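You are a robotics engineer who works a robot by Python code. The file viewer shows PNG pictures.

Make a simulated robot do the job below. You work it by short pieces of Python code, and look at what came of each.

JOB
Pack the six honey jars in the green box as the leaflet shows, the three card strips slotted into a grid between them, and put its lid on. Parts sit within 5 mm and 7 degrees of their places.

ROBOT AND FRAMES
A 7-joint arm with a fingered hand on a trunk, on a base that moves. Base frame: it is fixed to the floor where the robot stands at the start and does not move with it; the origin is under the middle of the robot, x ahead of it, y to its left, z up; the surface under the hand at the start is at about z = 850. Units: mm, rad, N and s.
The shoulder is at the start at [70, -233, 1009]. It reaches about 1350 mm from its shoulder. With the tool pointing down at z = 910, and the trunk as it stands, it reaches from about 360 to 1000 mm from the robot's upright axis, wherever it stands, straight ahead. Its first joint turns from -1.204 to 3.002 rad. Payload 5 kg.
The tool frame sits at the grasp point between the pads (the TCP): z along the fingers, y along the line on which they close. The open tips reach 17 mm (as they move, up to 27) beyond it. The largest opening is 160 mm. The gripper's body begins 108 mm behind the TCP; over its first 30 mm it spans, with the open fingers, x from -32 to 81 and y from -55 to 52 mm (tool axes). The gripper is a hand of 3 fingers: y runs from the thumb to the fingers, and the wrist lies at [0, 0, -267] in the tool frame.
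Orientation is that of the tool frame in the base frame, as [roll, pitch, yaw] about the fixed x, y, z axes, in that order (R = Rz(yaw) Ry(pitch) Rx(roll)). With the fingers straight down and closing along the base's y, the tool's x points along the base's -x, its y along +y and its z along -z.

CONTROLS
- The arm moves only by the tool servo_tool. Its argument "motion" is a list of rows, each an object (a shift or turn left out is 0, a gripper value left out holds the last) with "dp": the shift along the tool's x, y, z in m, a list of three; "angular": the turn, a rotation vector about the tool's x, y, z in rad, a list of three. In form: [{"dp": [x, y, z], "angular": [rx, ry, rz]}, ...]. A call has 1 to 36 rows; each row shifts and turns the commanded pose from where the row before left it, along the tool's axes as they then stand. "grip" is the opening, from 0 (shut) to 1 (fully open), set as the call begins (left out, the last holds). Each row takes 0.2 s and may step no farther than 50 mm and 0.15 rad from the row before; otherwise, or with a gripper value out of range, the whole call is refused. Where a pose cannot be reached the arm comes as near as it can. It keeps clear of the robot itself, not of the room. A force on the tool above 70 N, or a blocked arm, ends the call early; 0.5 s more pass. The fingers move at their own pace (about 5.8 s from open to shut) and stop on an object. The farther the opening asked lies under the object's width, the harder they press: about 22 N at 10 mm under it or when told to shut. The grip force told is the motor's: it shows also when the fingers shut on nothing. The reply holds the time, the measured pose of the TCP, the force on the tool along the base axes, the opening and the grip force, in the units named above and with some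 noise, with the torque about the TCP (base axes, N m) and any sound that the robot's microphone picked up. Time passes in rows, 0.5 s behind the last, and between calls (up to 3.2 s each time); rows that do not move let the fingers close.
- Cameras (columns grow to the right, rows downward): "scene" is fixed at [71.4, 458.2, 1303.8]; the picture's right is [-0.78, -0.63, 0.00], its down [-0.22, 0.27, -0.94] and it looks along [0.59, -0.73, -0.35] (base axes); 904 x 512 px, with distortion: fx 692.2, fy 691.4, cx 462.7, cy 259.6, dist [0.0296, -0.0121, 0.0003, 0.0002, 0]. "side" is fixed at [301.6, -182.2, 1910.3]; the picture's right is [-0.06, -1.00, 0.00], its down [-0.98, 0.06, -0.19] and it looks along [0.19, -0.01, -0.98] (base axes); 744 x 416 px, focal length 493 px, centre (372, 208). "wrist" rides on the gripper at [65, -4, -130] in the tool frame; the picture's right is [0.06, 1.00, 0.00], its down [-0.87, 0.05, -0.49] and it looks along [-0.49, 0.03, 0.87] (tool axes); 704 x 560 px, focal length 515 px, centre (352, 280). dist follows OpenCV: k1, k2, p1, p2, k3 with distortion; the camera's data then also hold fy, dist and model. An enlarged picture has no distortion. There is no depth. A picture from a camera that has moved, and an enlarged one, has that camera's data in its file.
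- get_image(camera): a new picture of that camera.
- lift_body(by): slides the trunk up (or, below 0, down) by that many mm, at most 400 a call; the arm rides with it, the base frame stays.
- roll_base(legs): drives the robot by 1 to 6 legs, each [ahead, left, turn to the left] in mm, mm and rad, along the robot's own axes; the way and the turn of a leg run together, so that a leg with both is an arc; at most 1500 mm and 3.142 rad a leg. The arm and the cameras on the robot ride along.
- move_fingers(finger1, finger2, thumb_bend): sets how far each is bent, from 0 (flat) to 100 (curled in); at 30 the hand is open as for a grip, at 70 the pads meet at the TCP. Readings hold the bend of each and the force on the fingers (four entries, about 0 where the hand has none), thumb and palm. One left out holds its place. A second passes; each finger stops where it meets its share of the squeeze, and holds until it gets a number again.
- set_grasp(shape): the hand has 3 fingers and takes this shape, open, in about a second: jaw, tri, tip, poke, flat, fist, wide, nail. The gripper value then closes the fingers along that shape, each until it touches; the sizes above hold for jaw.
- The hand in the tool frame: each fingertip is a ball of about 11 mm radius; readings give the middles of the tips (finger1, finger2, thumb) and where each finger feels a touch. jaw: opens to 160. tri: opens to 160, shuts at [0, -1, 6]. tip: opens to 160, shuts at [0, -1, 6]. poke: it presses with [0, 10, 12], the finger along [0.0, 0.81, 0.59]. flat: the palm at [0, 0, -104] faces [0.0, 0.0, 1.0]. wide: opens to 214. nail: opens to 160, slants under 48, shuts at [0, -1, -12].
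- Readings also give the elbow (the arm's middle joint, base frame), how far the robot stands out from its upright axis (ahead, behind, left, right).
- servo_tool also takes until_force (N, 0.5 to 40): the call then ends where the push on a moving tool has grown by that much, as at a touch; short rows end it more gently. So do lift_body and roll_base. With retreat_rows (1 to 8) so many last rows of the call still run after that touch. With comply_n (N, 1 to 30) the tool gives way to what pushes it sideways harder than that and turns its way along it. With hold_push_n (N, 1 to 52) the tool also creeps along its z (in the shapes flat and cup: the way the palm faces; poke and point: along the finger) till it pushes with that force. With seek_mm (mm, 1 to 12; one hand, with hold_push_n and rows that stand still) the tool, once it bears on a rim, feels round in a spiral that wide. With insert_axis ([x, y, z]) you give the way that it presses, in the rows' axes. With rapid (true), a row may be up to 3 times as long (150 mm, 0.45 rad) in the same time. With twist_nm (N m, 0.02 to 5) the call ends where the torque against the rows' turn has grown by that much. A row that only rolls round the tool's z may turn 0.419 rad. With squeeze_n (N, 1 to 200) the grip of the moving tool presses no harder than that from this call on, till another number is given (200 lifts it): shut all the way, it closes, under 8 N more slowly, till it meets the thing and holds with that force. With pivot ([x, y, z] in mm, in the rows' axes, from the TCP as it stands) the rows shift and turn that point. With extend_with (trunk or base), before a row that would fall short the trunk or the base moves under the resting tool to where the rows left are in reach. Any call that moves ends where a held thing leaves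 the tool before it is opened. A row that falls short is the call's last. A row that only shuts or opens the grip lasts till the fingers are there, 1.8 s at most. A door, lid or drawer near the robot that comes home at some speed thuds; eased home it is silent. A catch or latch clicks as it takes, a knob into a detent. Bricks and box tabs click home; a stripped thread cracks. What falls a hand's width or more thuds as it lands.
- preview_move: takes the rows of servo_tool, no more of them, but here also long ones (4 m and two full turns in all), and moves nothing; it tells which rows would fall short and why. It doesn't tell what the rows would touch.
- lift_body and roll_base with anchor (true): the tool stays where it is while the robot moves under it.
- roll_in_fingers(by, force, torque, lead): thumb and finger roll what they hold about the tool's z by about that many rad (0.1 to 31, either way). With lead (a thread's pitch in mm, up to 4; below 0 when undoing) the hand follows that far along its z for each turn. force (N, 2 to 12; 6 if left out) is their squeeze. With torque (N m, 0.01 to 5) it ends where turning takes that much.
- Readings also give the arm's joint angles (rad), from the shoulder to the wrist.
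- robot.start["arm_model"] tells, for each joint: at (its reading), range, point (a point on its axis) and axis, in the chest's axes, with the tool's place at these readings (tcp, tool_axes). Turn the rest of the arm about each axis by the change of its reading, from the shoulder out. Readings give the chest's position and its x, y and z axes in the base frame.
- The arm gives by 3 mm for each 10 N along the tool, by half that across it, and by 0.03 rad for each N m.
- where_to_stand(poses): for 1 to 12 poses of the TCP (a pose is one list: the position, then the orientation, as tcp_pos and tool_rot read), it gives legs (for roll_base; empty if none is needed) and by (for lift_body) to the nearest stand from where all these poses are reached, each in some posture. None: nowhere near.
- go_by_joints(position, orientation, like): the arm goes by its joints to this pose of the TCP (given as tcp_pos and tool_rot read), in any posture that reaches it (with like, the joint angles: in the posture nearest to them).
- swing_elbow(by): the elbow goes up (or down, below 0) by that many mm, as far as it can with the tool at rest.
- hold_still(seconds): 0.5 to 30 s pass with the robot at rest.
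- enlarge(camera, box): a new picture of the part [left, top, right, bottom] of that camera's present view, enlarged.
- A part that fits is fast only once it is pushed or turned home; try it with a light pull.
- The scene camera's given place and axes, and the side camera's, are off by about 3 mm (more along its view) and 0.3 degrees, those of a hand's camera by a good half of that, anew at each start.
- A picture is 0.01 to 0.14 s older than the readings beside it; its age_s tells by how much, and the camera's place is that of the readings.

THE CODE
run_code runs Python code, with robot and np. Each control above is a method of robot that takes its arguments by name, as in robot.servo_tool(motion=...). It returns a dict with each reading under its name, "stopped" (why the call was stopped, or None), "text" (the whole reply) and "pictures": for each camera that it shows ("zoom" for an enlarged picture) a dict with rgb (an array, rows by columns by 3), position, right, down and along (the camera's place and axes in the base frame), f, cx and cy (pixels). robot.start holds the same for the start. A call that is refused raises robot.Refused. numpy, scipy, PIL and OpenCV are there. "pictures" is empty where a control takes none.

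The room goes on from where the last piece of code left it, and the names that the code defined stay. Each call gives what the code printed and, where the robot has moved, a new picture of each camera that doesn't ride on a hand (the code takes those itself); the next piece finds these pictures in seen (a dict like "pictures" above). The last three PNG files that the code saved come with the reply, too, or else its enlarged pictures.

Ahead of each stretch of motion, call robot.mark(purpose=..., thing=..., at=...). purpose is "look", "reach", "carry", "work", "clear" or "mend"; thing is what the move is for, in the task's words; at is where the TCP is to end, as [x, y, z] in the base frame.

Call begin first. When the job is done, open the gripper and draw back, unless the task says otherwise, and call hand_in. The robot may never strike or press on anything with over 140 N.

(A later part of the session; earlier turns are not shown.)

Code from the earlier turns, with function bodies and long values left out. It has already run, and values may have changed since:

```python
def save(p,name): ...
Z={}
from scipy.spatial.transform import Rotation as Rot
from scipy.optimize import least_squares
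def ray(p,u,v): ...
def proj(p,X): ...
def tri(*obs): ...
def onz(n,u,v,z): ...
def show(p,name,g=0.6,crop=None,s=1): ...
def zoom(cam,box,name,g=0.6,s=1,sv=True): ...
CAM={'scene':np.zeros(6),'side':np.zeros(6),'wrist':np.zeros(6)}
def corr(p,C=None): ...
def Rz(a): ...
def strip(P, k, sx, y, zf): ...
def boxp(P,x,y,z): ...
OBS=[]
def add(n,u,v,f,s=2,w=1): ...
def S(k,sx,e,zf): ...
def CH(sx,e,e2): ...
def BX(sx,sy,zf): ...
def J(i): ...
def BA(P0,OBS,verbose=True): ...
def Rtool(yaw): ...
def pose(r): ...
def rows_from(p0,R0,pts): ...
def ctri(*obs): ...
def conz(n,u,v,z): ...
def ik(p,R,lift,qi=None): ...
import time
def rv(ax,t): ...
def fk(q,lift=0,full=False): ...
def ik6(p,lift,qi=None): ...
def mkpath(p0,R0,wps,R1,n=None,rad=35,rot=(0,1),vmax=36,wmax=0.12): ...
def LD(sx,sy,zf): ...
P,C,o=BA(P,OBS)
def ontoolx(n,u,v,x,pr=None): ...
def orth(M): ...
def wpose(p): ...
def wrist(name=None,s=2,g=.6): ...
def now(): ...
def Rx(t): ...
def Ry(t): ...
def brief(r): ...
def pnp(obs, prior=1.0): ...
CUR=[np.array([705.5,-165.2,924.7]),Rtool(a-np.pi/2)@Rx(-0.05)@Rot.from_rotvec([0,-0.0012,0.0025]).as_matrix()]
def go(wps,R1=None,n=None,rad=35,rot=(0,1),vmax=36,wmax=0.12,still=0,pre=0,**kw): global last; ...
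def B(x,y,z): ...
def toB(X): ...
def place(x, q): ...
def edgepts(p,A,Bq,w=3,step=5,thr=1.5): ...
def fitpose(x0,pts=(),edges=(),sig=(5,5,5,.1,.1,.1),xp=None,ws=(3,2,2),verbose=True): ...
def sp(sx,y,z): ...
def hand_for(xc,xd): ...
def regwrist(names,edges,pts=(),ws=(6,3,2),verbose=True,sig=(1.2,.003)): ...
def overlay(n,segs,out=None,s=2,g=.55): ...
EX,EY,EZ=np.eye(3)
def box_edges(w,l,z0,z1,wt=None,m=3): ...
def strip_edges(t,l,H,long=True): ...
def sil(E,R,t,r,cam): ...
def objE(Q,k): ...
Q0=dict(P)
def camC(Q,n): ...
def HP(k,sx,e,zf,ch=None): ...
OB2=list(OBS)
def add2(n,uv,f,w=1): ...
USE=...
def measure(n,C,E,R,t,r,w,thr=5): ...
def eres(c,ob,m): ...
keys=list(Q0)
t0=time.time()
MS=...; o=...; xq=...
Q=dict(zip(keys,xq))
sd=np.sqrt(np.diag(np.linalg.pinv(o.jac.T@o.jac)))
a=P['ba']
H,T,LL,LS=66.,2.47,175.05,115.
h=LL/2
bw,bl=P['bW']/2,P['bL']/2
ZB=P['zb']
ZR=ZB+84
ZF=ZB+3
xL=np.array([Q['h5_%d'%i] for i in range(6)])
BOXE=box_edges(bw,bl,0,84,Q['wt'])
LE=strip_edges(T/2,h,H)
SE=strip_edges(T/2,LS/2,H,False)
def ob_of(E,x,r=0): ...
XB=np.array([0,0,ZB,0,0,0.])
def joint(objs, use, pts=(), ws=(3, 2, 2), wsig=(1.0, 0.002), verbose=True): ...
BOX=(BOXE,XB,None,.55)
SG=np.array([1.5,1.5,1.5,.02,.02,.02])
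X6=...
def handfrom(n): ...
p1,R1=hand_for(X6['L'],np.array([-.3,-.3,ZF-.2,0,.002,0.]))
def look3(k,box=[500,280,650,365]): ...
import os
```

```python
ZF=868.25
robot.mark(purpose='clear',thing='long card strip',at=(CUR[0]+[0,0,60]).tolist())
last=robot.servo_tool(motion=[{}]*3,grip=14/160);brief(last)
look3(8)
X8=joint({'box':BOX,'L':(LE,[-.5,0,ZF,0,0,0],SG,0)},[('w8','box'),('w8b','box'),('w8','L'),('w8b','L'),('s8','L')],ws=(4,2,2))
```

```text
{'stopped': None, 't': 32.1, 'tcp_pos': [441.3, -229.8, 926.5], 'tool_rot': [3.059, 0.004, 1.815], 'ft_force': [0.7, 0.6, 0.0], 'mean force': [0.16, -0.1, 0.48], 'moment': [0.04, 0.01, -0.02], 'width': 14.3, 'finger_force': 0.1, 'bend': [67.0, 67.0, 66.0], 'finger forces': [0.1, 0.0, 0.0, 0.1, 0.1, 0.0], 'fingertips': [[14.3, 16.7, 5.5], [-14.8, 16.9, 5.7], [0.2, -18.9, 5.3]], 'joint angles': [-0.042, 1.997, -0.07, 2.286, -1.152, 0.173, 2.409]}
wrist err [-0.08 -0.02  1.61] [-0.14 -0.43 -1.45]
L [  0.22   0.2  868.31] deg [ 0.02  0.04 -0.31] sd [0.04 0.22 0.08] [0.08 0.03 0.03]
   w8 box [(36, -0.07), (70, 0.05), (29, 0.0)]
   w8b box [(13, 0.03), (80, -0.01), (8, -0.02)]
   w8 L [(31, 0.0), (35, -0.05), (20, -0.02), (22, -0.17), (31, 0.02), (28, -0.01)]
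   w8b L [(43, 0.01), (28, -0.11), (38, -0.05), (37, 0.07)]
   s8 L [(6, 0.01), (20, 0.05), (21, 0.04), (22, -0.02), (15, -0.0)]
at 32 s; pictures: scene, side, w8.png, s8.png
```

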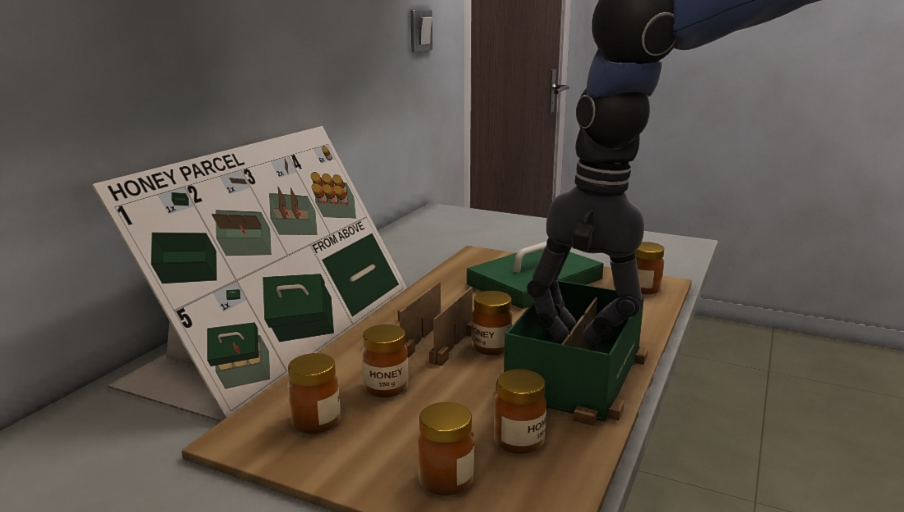

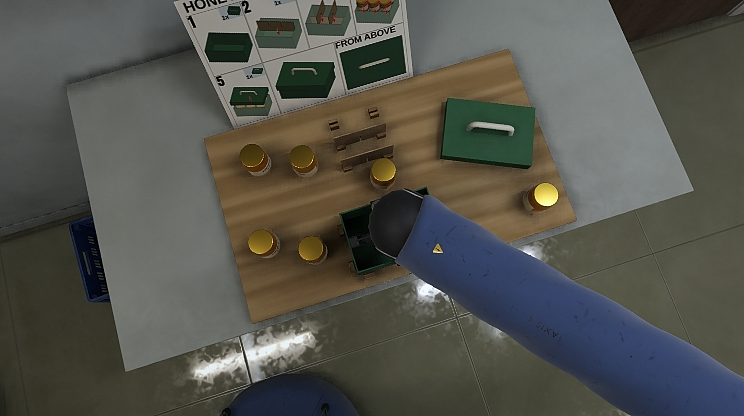

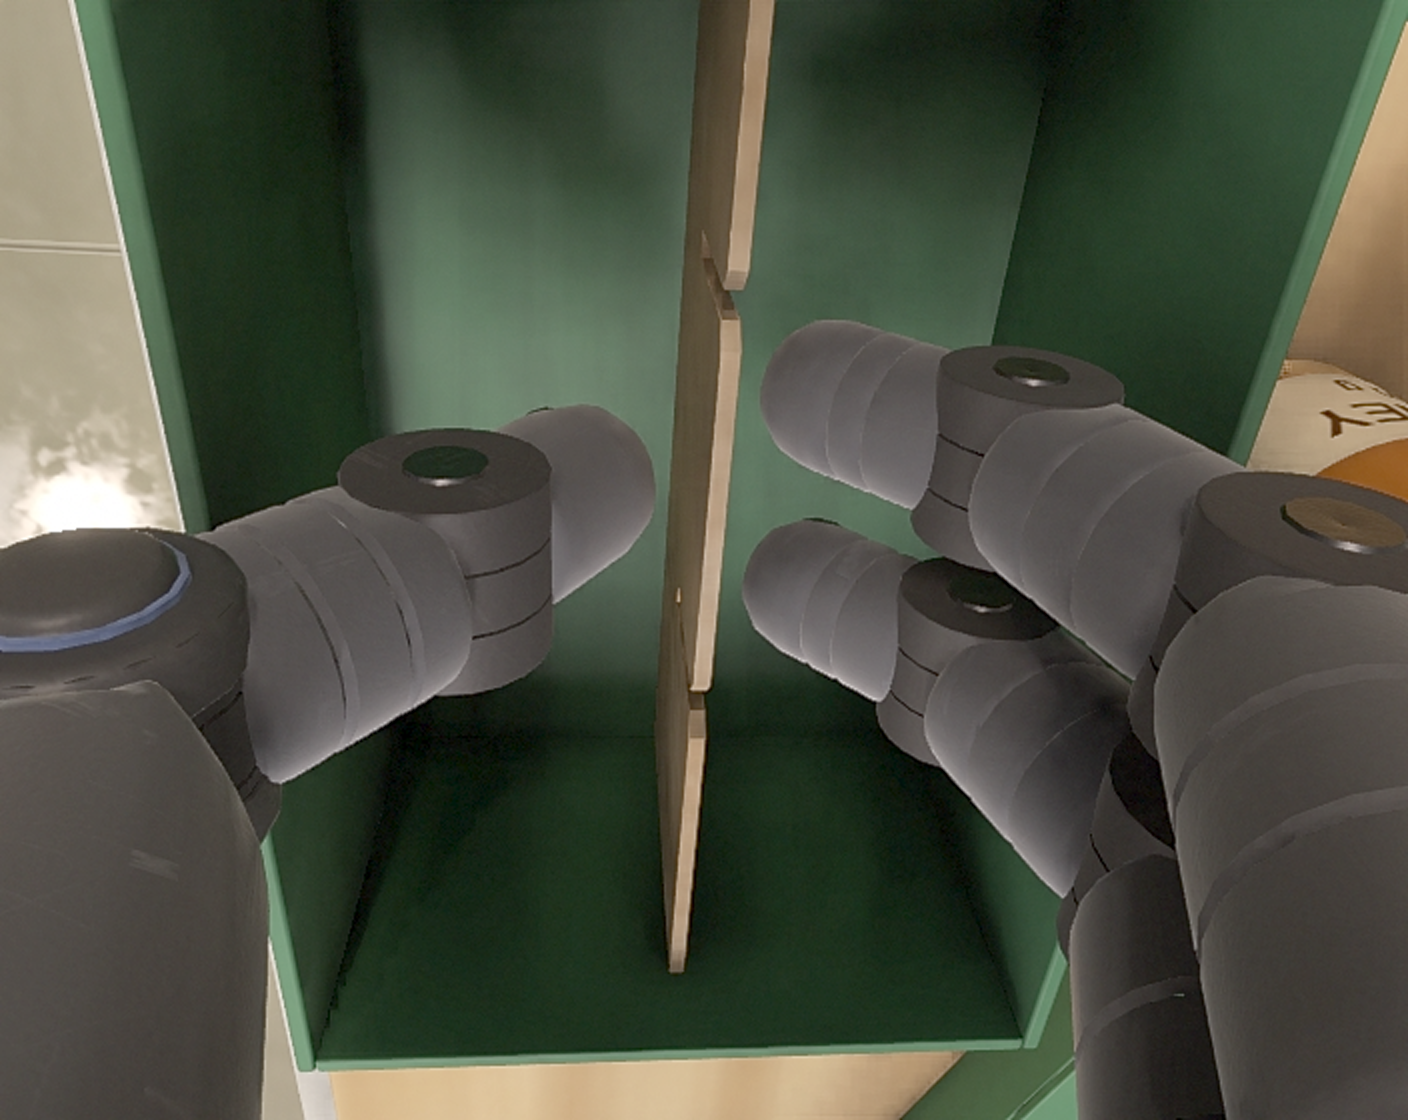

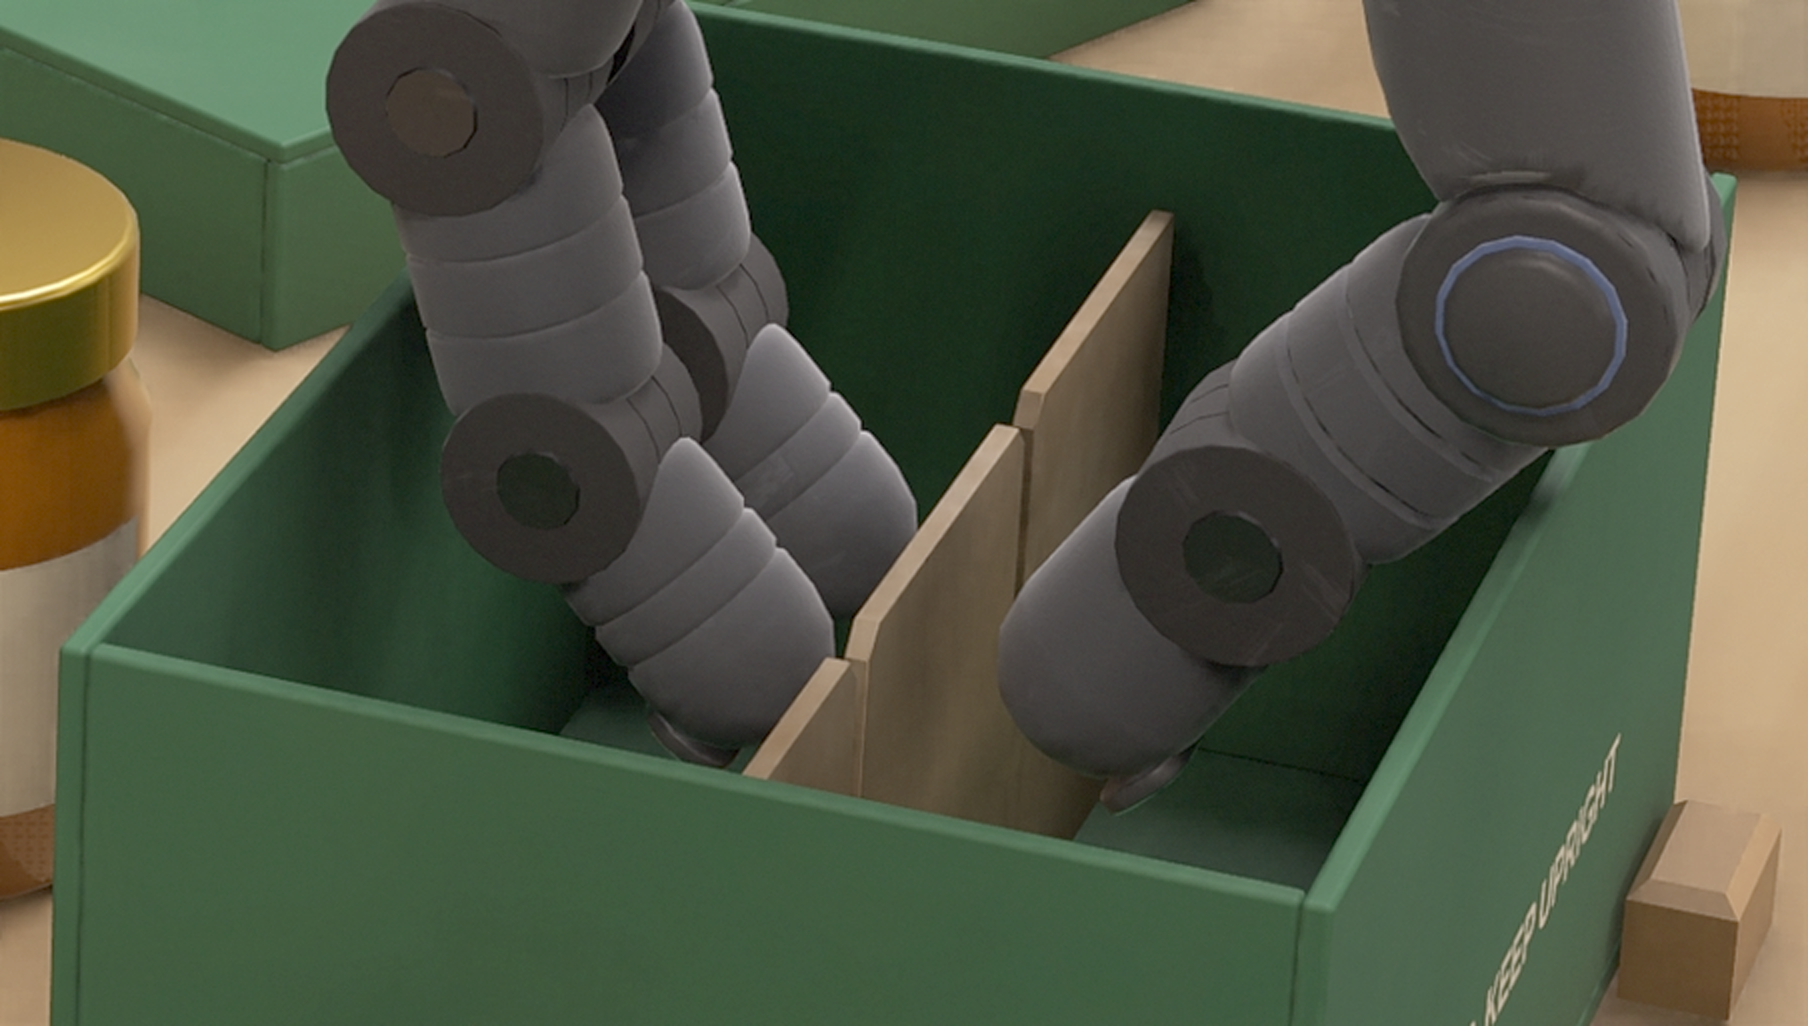

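```python
CUR[:]=handfrom('w8');print(CUR[0])
TILT=-0.078;OFF=29.2
tgt=np.array([P['Bx'],P['By'],ZB+58.7])+Rz(a)@[-.4,-OFF,0]
robot.mark(purpose='reach',thing='first short card strip',at=tgt.tolist())
go([np.r_[CUR[0][:2],998],np.r_[tgt[:2],998],tgt],Rtool(a-np.pi/2)@Rx(TILT),rad=[30,35],vmax=26,rot=(.2,.7))
wrist('w9');zoom('scene',[345,255,495,340],'s9',s=2);zoom('side',[332,182,456,278],'t9',s=2);zoom('scene',[500,280,650,365],'s9b',sv=False)
def xof(k): return np.r_[toB([P[k+'x'],P[k+'y'],ZB]),0,0,P[k+'a']-a]
X9=joint({'A':(SE,xof('A'),None,0),'B':(SE,xof('B'),None,0)},[('w9','A'),('w9','B')],ws=(6,3,2))
hp=handfrom('w9');print('hand-tgt',Rz(a).T@(hp[0]-tgt),1000*Rz(a).T@Rot.from_matrix(hp[1]@CUR[1].T).as_rotvec())
XL=joint({'box':(BOXE,XB,SG,.55),'L':(LE,X8['L'],SG,0)},[('t9','box'),('s9b','box'),('t9','L'),('s9b','L')])
```

```text
[ 441.88 -229.74  926.54]
17 rows
{'stopped': None, 't': 35.9, 'tcp_pos': [664.4, -204.7, 920.7], 'tool_rot': [3.064, 0.003, 1.814], 'ft_force': [-0.3, 0.9, 0.1], 'moment': [0.03, -0.01, 0.02], 'width': 14.5, 'finger_force': 0.1, 'bend': [67.0, 67.0, 66.0], 'finger forces': [0.0, 0.1, 0.0, 0.0, 0.1, 0.1], 'fingertips': [[14.3, 16.7, 5.5], [-14.8, 16.9, 5.7], [0.2, -18.9, 5.3]], 'joint angles': [-0.6, 2.239, 0.25, 1.789, -0.942, 0.367, 2.3]}
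  read-tgt [ 1.31  1.2  -2.27] [ 0.41 -3.06  0.67]  cam-tgt [ 1.6  -0.71 -1.07] [ 0.45 -4.79 -1.51]
wrist err [-0.78 -1.3   0.24] [-0.07 -1.66 -2.17]
   w9 A [(13, 0.01), (31, 0.04), (8, -0.19)]
   w9 B [(14, -0.1), (17, 0.14), (14, -0.04), (30, 0.09), (34, -0.1)]
hand-tgt [ 0.35 -0.15 -2.  ] [-5.2   2.96  2.19]
wrist err [0. 0. 0.] [0. 0. 0.]
box [ -0.02   0.15 864.29] deg [-0.    0.03 -0.01] sd [0.03 0.06 0.03] [0.02 0.02 0.01]
L [  0.28   0.26 868.16] deg [-0.06  0.04 -0.36] sd [0.05 0.34 0.1 ] [0.11 0.04 0.05]
   t9 box [(50, 0.08), (61, 0.02), (6, 0.18), (75, 0.23), (76, -0.34), (37, -0.05)]
   s9b box [(75, -0.08), (6, 0.08), (61, 0.03), (78, -0.12), (68, 0.2), (33, -0.03), (80, -0.01)]
   t9 L [(29, 0.05), (32, 0.03), (21, -0.02), (20, -0.02), (22, -0.03)]
   s9b L [(7, -0.02), (34, 0.0), (21, 0.05), (22, -0.11), (14, 0.07)]
at 36 s; pictures: scene, side, w9.png, s9.png, t9.png
```

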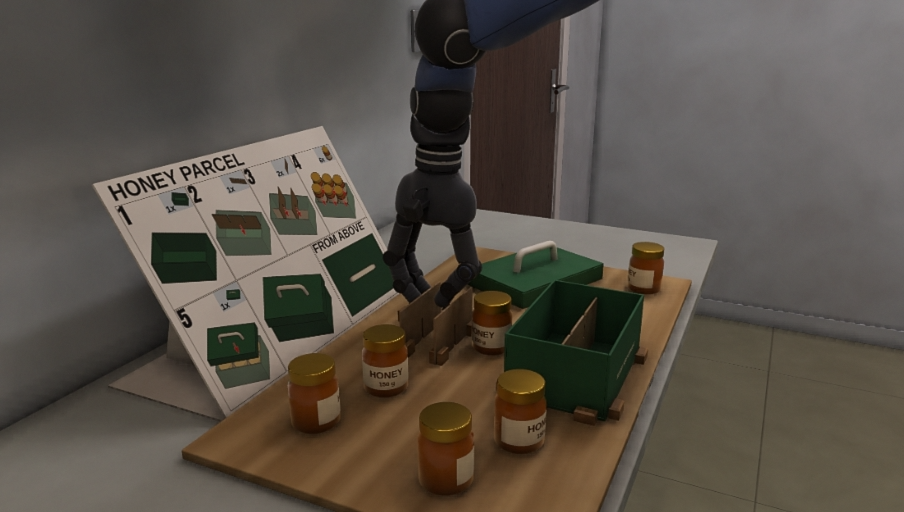

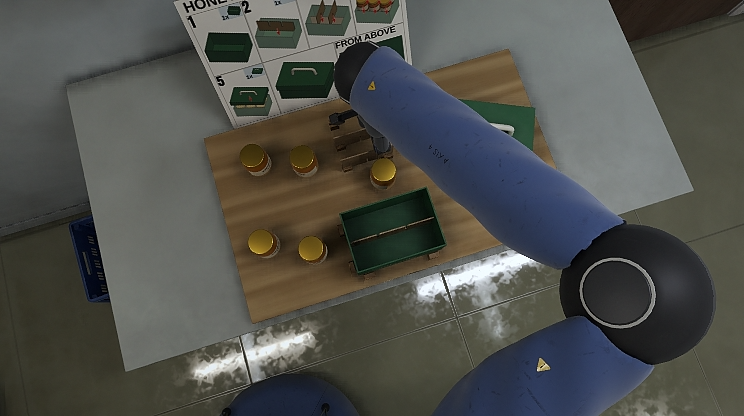

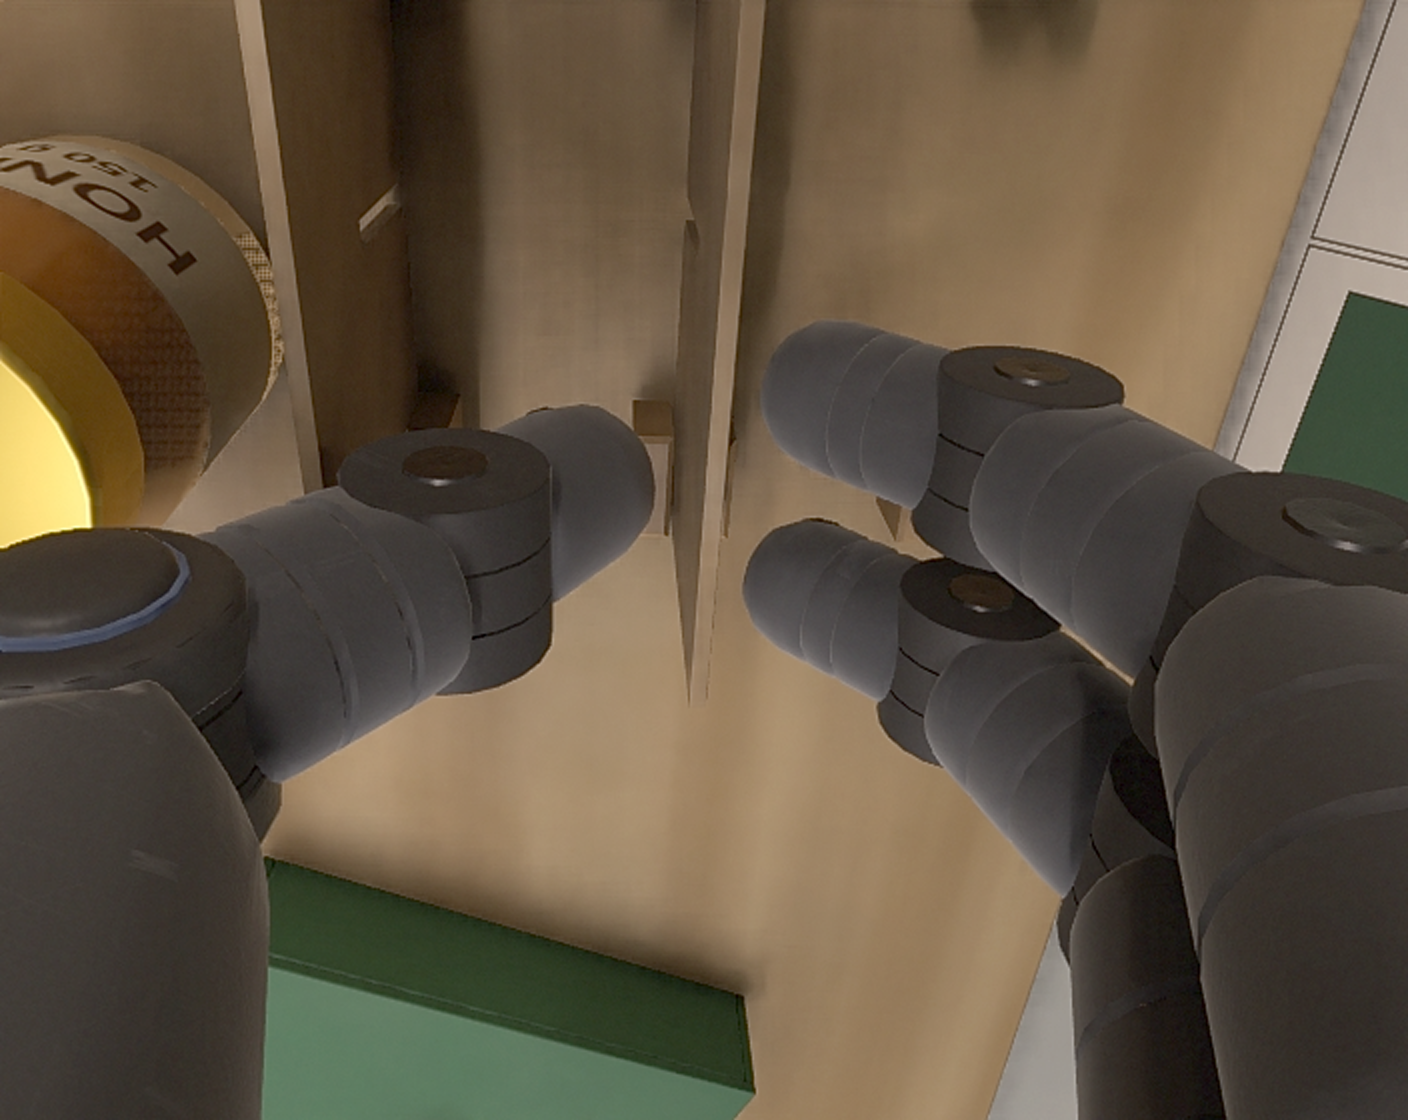

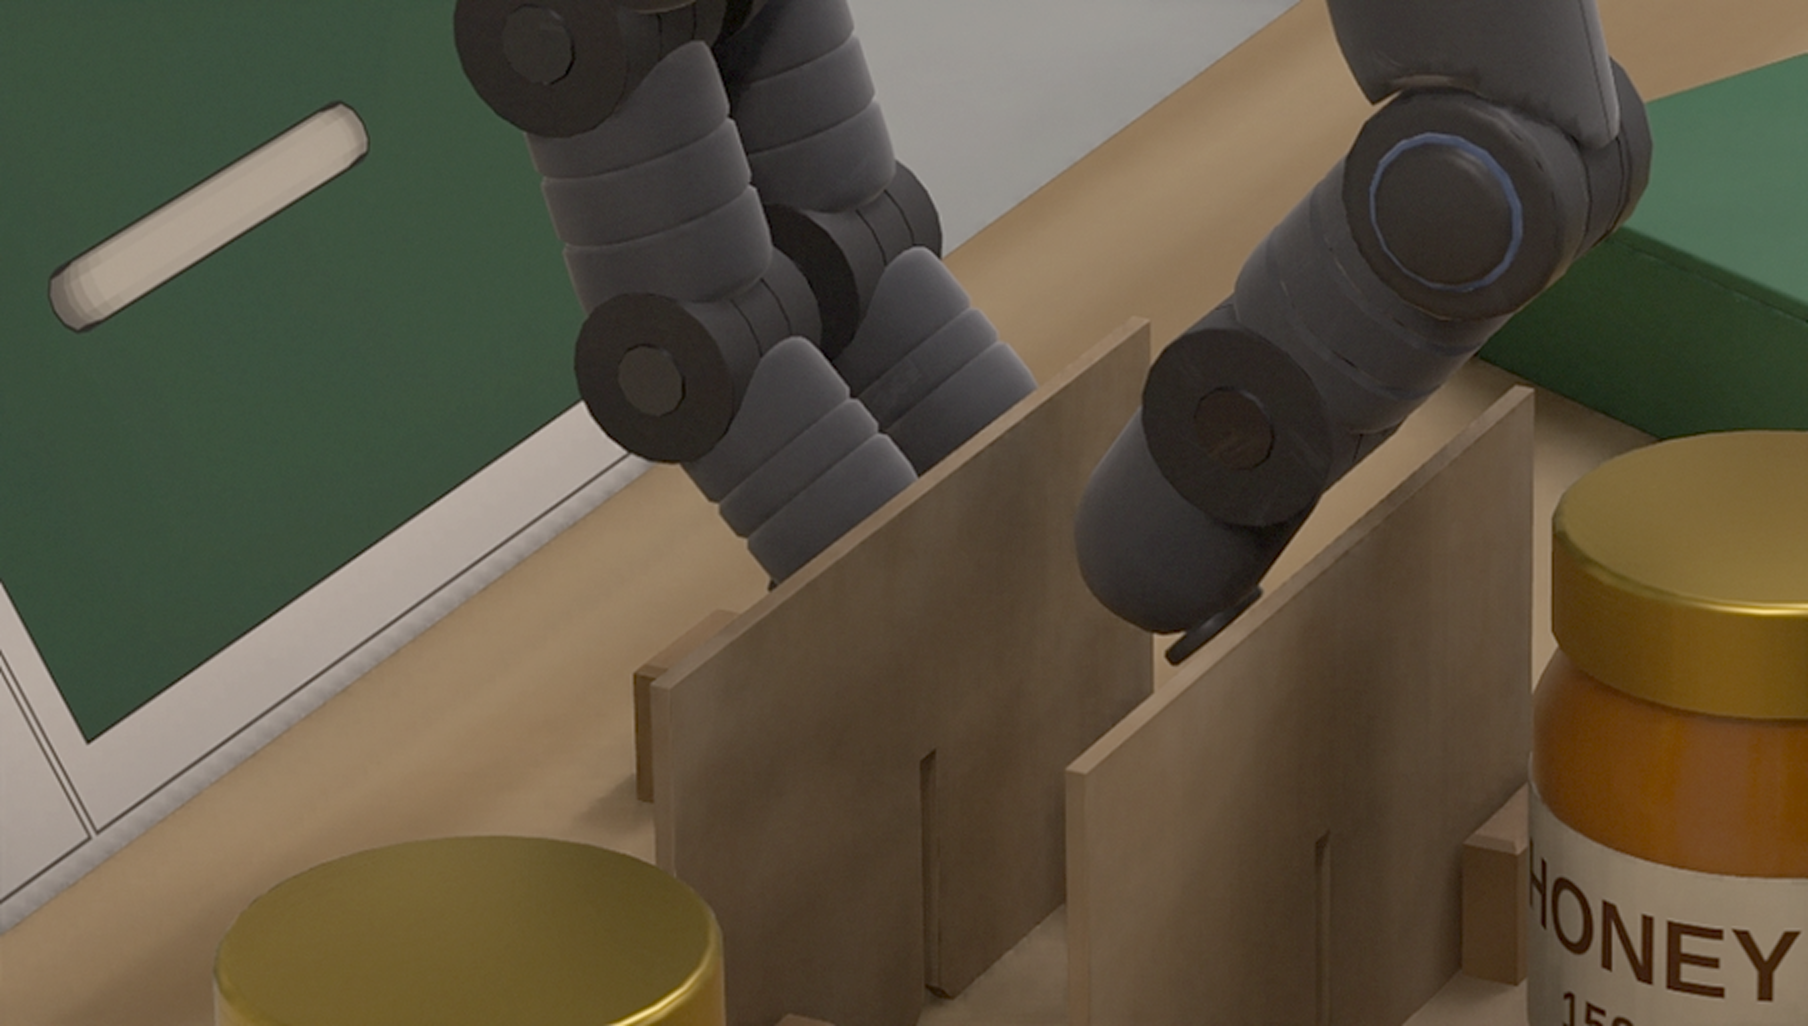

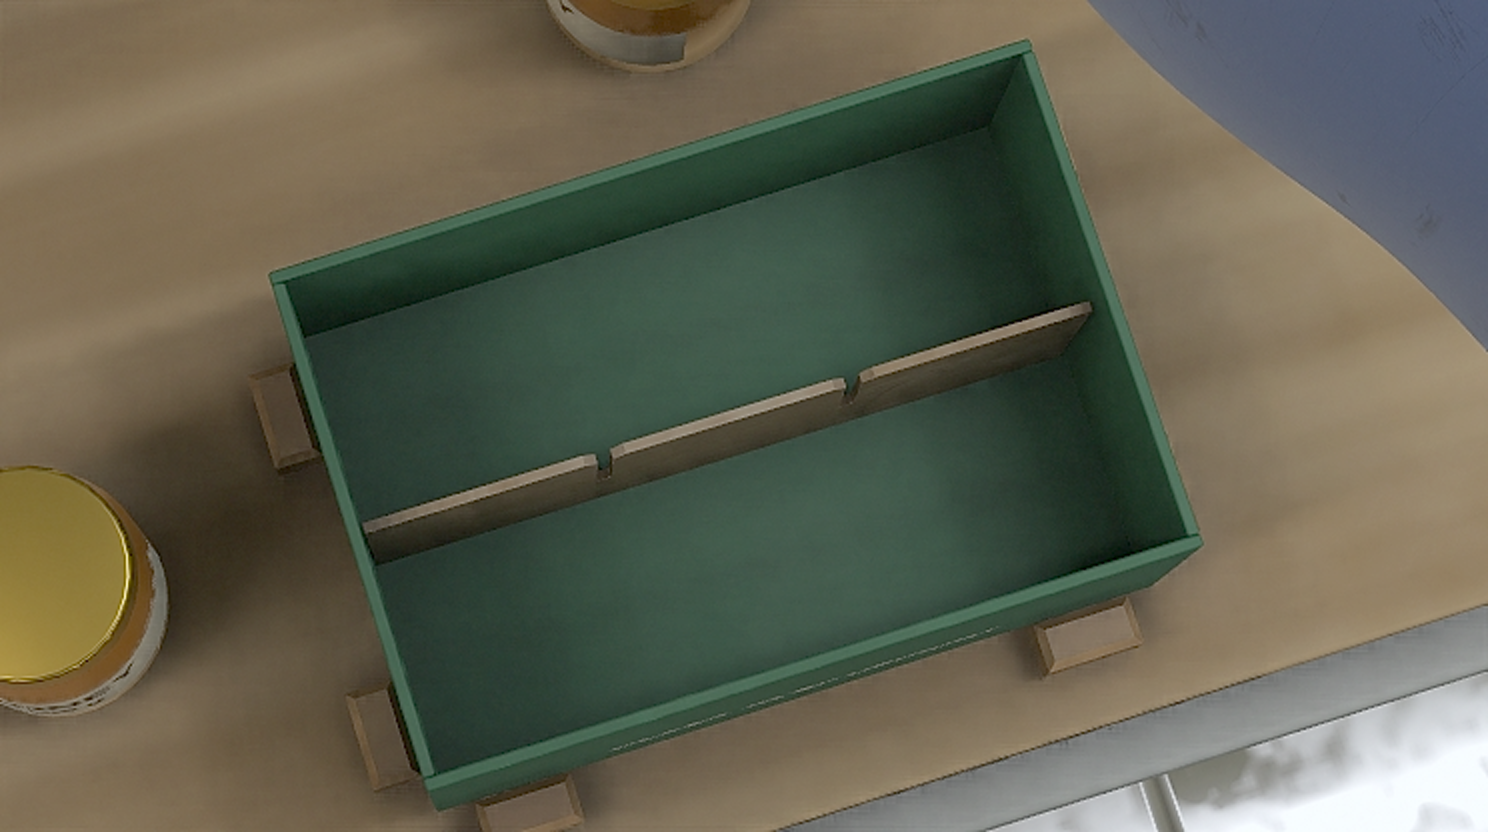

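```python
X9=joint({'A':(SE,xof('A'),None,0),'B':(SE,xof('B'),None,0),'D':(box_edges(66,96.1,0,29),np.r_[toB([P['dx'],P['dy'],ZB]),0,0,P['da']-a],None,.55)},[('w9','A'),('w9','B'),('w9','D')],pts=[('w9',(689,706),'B',sp(-1,-57.5,H)),('w9',(756,1091),'D',[66,96.1,29])],ws=(3,2,2))
hp=handfrom('w9');print('hand-tgt',Rz(a).T@(hp[0]-tgt),1000*Rz(a).T@Rot.from_matrix(hp[1]@CUR[1].T).as_rotvec())
print([toB(conz('t9',u/2,v/2,ZF+H)) for u,v in[(362,524),(1088,303),(584,455),(622,445),(833,379),(870,368)]])
assert abs((Rz(a).T@(hp[0]-tgt))[1])<1.2
CUR[:]=hp
last=robot.servo_tool(motion=[{}]*4,grip=0,squeeze_n=10);brief(last)
xd=np.array([.1,-29.8,ZR+10,0,0,np.pi/2])
p1,R1=hand_for(xof('B'),xd)
robot.mark(purpose='carry',thing='first short card strip',at=(p1-[0,0,90]).tolist())
go([np.r_[CUR[0][:2],1032],p1],R1,rad=50,vmax=26,rot=(.25,.95))
wrist('w10');zoom('scene',[515,235,665,320],'s10',s=2);zoom('side',[332,182,456,278],'t10',s=2)
X=joint({'box':BOX,'L':(LE,XL['L'],None,0),'S':(SE,xd,SG,0)},[('w10','box'),('w10','L'),('w10','S'),('s10','S')],ws=(6,4,2,2))
```

```text
wrist err [-0.87 -1.25  0.2 ] [ 1.52 -1.02 -1.38]
   w9 A [(12, -0.01), (29, 0.07), (8, -0.28)]
   w9 B [(13, 0.77), (17, -0.04), (15, 0.05), (29, 0.16), (34, -0.11)]
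   w9 D [(47, -0.09), (7, 0.13)]
   pts [0.1, 1.7]
hand-tgt [ 0.34  0.03 -2.04] [-3.53  2.11  1.94]
[array([  1.95,  88.26, 934.25]), array([  0.6 , -86.57, 934.25]), array([  1.85,  35.07, 934.25]), array([  1.44,  26.06, 934.25]), array([  1.44, -24.88, 934.25]), array([  1.31, -33.81, 934.25])]
{'stopped': None, 't': 37.3, 'tcp_pos': [664.4, -204.9, 920.6], 'tool_rot': [3.064, 0.003, 1.814], 'ft_force': [-0.9, 1.4, -0.2], 'mean force': [-0.08, 0.13, 0.07], 'moment': [-0.03, -0.01, -0.01], 'width': 0.6, 'finger_force': 9.5, 'bend': [71.0, 71.0, 69.0], 'finger forces': [3.9, 4.0, 0.1, 0.1, 7.8, 0.0], 'fingertips': [[15.0, 8.3, 6.2], [-15.3, 9.1, 5.5], [-0.1, -11.6, 4.5]], 'touch': [[14.7, 0.9, 4.9], [-14.3, -0.2, 5.4], [-0.4, -1.4, 4.8]], 'joint angles': [-0.6, 2.238, 0.248, 1.791, -0.942, 0.367, 2.299]}
24 rows
{'stopped': None, 't': 42.6, 'tcp_pos': [479.2, -252.9, 1015.4], 'tool_rot': [3.068, -0.002, -2.899], 'ft_force': [-0.5, -0.3, 0.6], 'moment': [-0.01, -0.02, -0.01], 'width': 0.5, 'finger_force': 10.3, 'bend': [71.0, 71.0, 69.0], 'finger forces': [3.9, 3.9, 0.1, 0.1, 7.8, 0.0], 'fingertips': [[15.0, 8.3, 6.2], [-15.3, 9.1, 5.5], [-0.1, -11.6, 4.5]], 'touch': [[15.2, -0.1, 5.5], [-15.2, 0.4, 4.8], [-0.2, -2.5, 5.0]], 'joint angles': [-0.044, 2.271, -0.168, 2.112, -0.946, 0.532, 0.74]}
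  read-tgt [ 0.96 -0.24  0.47] [2.3  5.24 4.1 ]  cam-tgt [-0.11  0.01  1.64] [-0.12  4.76  3.89]
wrist err [ 0.38 -0.28 -2.14] [-2.62  0.99  0.07]
S [ -1.37 -30.92 955.37] deg [-1.76 -1.76 89.97] sd [2.01 0.19 2.79] [1.24 1.28 0.18]
   w10 box [(51, 0.11), (10, -1.8), (50, -0.24)]
   w10 L [(27, 0.1), (29, -0.05), (7, 1.25), (26, 0.18), (22, 0.02), (23, -0.27)]
   w10 S [(17, 0.12), (16, -0.13), (8, 0.05), (17, -0.02), (30, 0.06)]
   s10 S []
at 43 s; pictures: scene, side, w10.png, s10.png, t10.png
```

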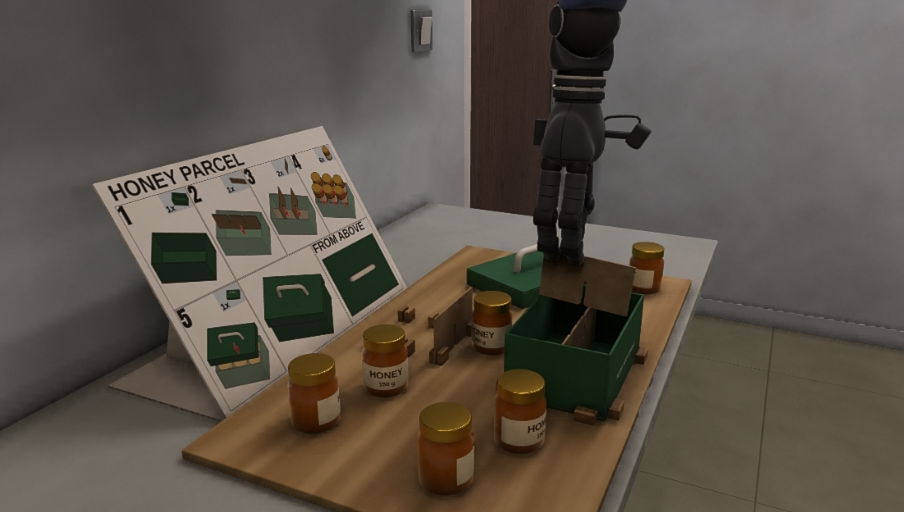

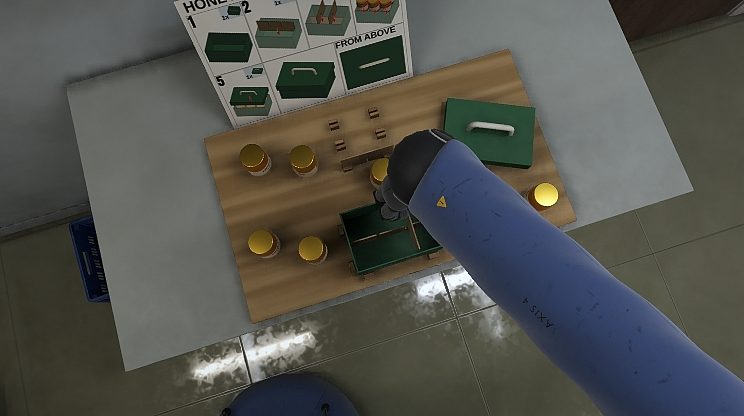

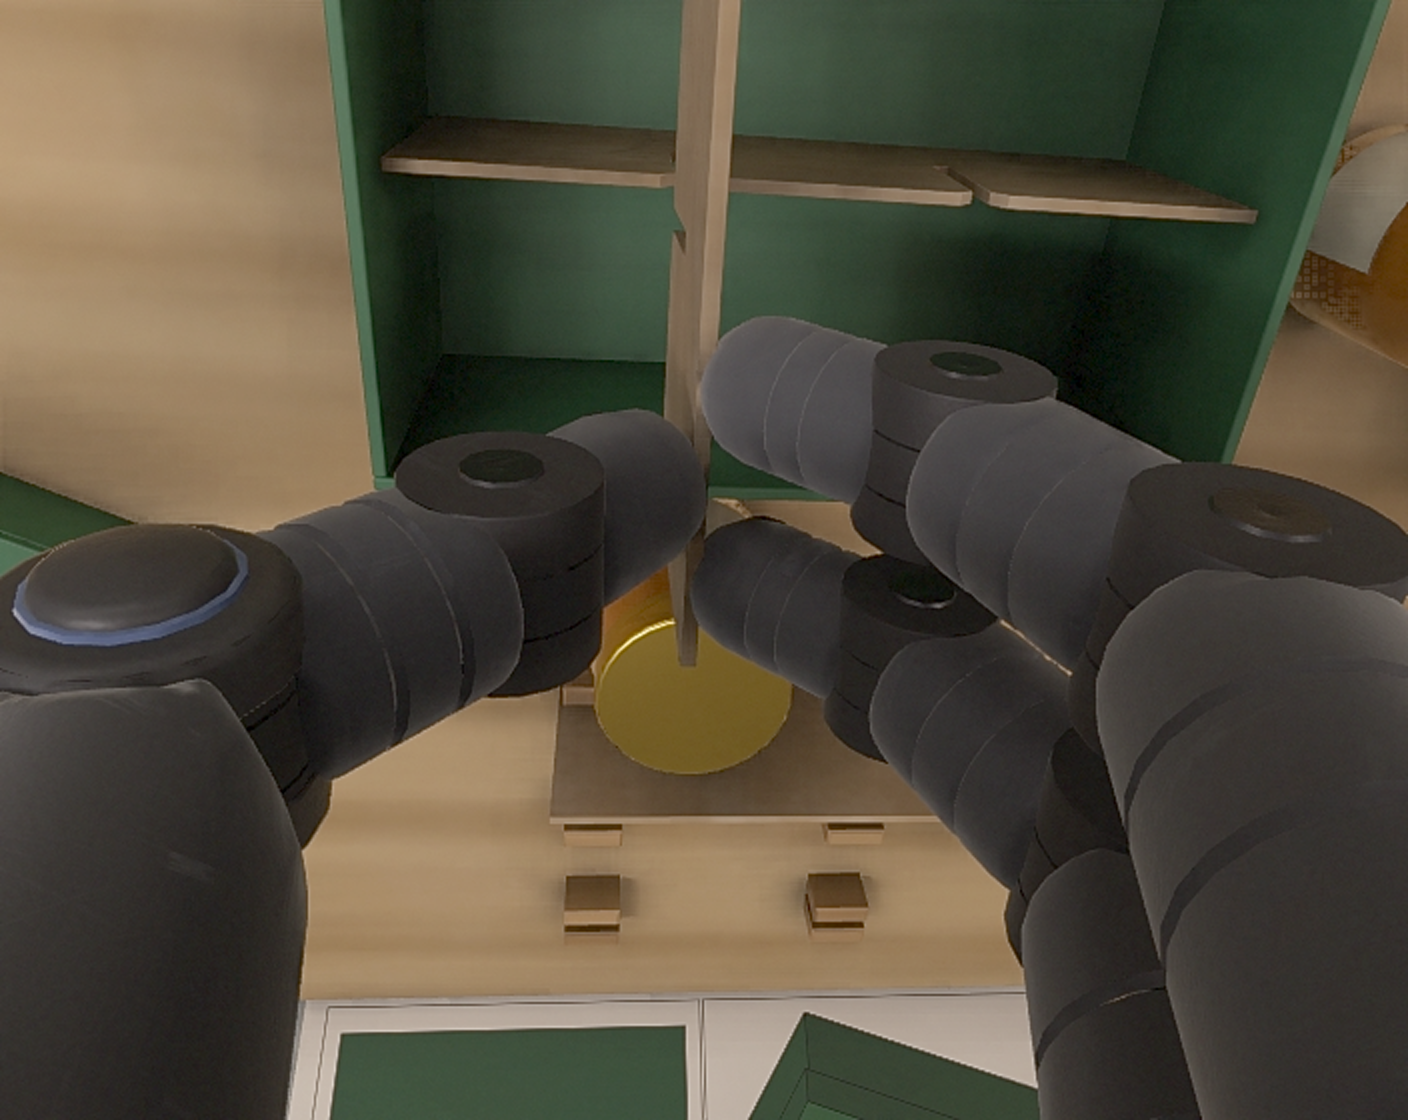

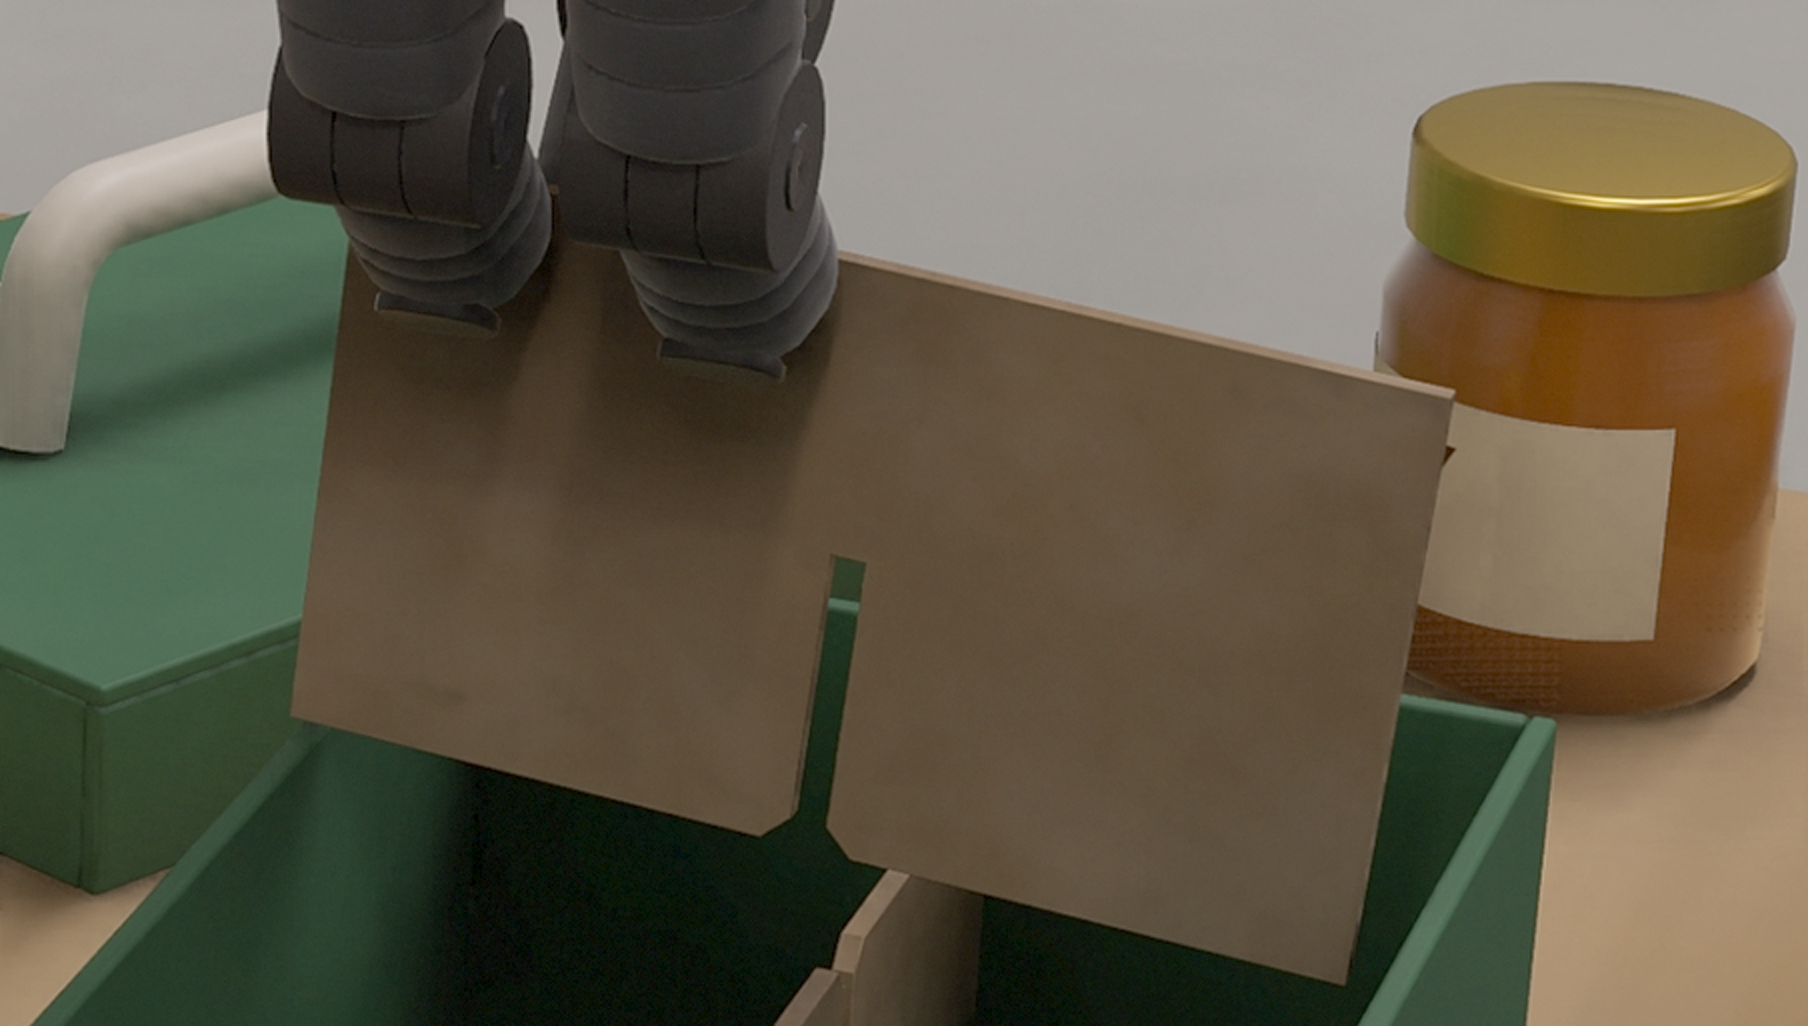

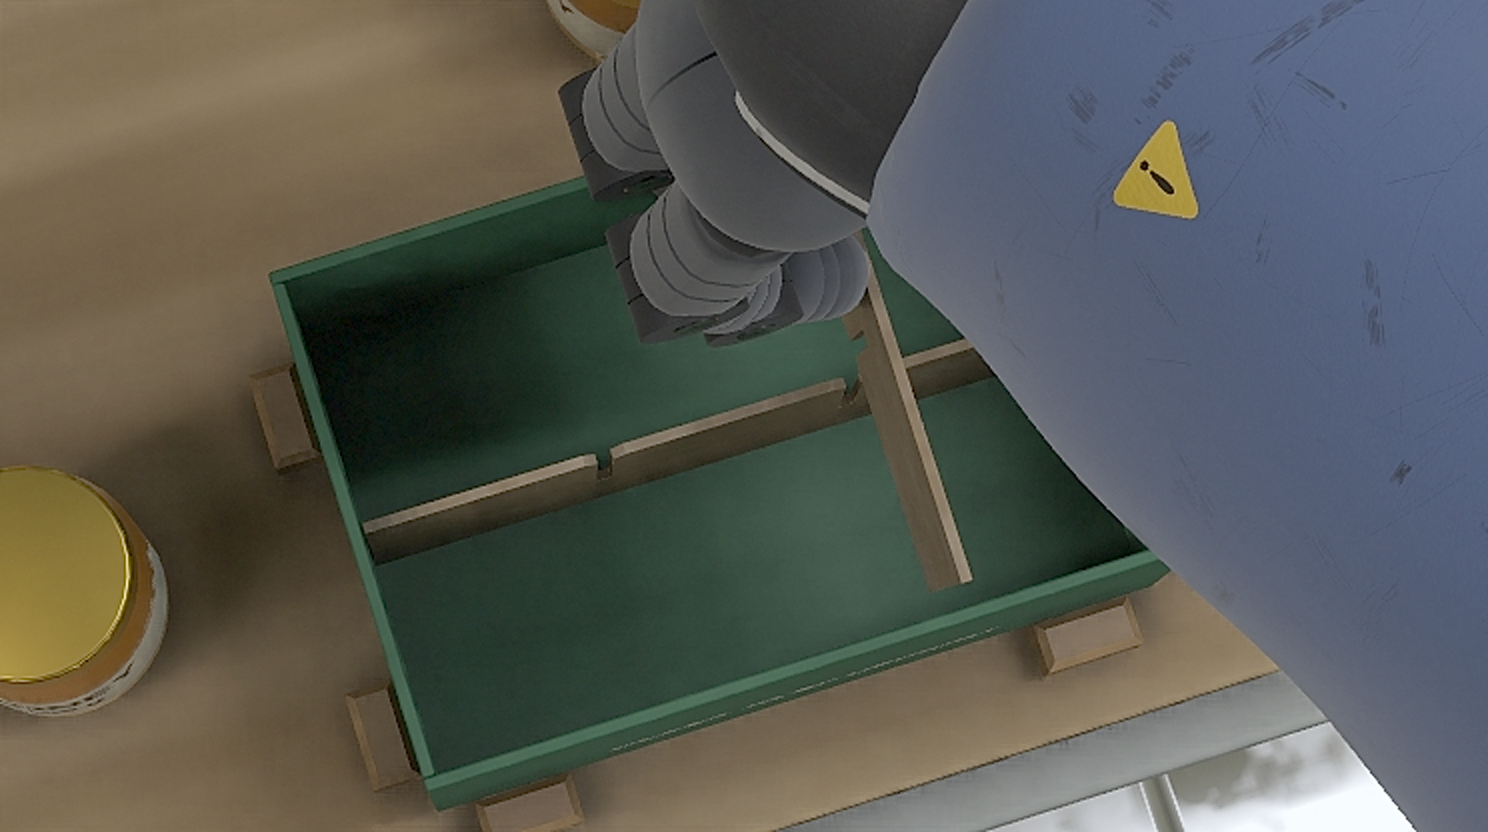

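```python
l=57.5
pts=[('s10',(291,716),'S',sp(1,-l,0)),('s10',(1346,985),'S',sp(1,l,0)),('s10',(1451,399),'S',sp(1,l,H)),('t10',(960,584),'S',sp(1,l,H)),('t10',(972,581),'S',sp(-1,l,H)),('t10',(927,590),'S',sp(1,l,0)),('w10',(679,666),'S',sp(-1,-l,H)),('w10',(697,666),'S',sp(1,-l,H)),
('w10',(383,170),'L',sp(1,-h,H)),('w10',(1256,223),'L',sp(1,h,H)),('t10',(362,524),'L',sp(1,h,H))]
SW=np.array([6,6,6,.1,.1,.1])
X=joint({'box':BOX,'L':(LE,XL['L'],np.array([.1,.6,.1,.0005,.0005,.001]),0),'S':(SE,xd,SW,0)},[('w10','box'),('w10','L'),('w10','S'),('s10','S'),('t10','S'),('t10','L')],pts=pts,ws=(2,2))
hp=handfrom('w10');print('hand-CUR',Rz(a).T@(hp[0]-CUR[0]),1000*Rz(a).T@Rot.from_matrix(hp[1]@CUR[1].T).as_rotvec())
print('strip rot err (box axes) deg',np.degrees((Rot.from_rotvec(X['S'][3:])*Rot.from_rotvec(xd[3:]).inv()).as_rotvec()))
print('top edge in tool',[(hp[1].T@(w-hp[0])) for w in place(X['S'],[[0,-l,H],[0,-44,H],[0,-29,H],[0,-14,H],[0,0,H],[0,l,H]])])
zoom('wrist',[260,150,450,350],'w10c',g=.45,s=2);
```

```text
wrist err [-0.1  -0.75  0.49] [-0.41 -0.56 -1.47]
L [  0.27   0.58 868.17] deg [-0.06  0.05 -0.37] sd [0.04 0.18 0.1 ] [0.03 0.02 0.03]
S [  4.72 -31.12 945.32] deg [-3.85 -3.17 89.75] sd [0.03 0.04 0.02] [0.04 0.04 0.04]
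   w10 box [(51, 0.06), (13, -0.05), (47, 0.0)]
   w10 L [(27, -0.02), (30, 0.06), (8, -0.0), (26, -0.01), (22, 0.02), (23, -0.07)]
   w10 S [(16, 0.08), (17, -0.02), (9, -0.04), (16, -0.0), (30, -0.03)]
   s10 S [(9, 0.04), (56, 0.0), (50, -0.18), (46, -0.03), (48, -0.02), (47, 0.21)]
   t10 S [(11, 0.03), (26, 0.03), (21, -0.01)]
   t10 L [(21, -0.02), (32, 0.01), (7, 0.02), (20, 0.02), (22, -0.04)]
   pts [0.4, 0.8, 0.2, 1.0, 0.5, 2.1, 0.6, 0.6, 0.8, 0.7, 0.4]
hand-CUR [-0.45 -0.12  0.86] [-1.07  4.48 -2.55]
strip rot err (box axes) deg [-0.43 -4.47 -0.2 ]
top edge in tool [array([-28.08,  -0.82,   0.1 ]), array([-14.63,  -0.86,   1.17]), array([ 0.33, -0.91,  2.35]), array([15.28, -0.96,  3.53]), array([29.24, -1.  ,  4.64]), array([86.56, -1.17,  9.17])]
at 43 s; pictures: w10c.png
```

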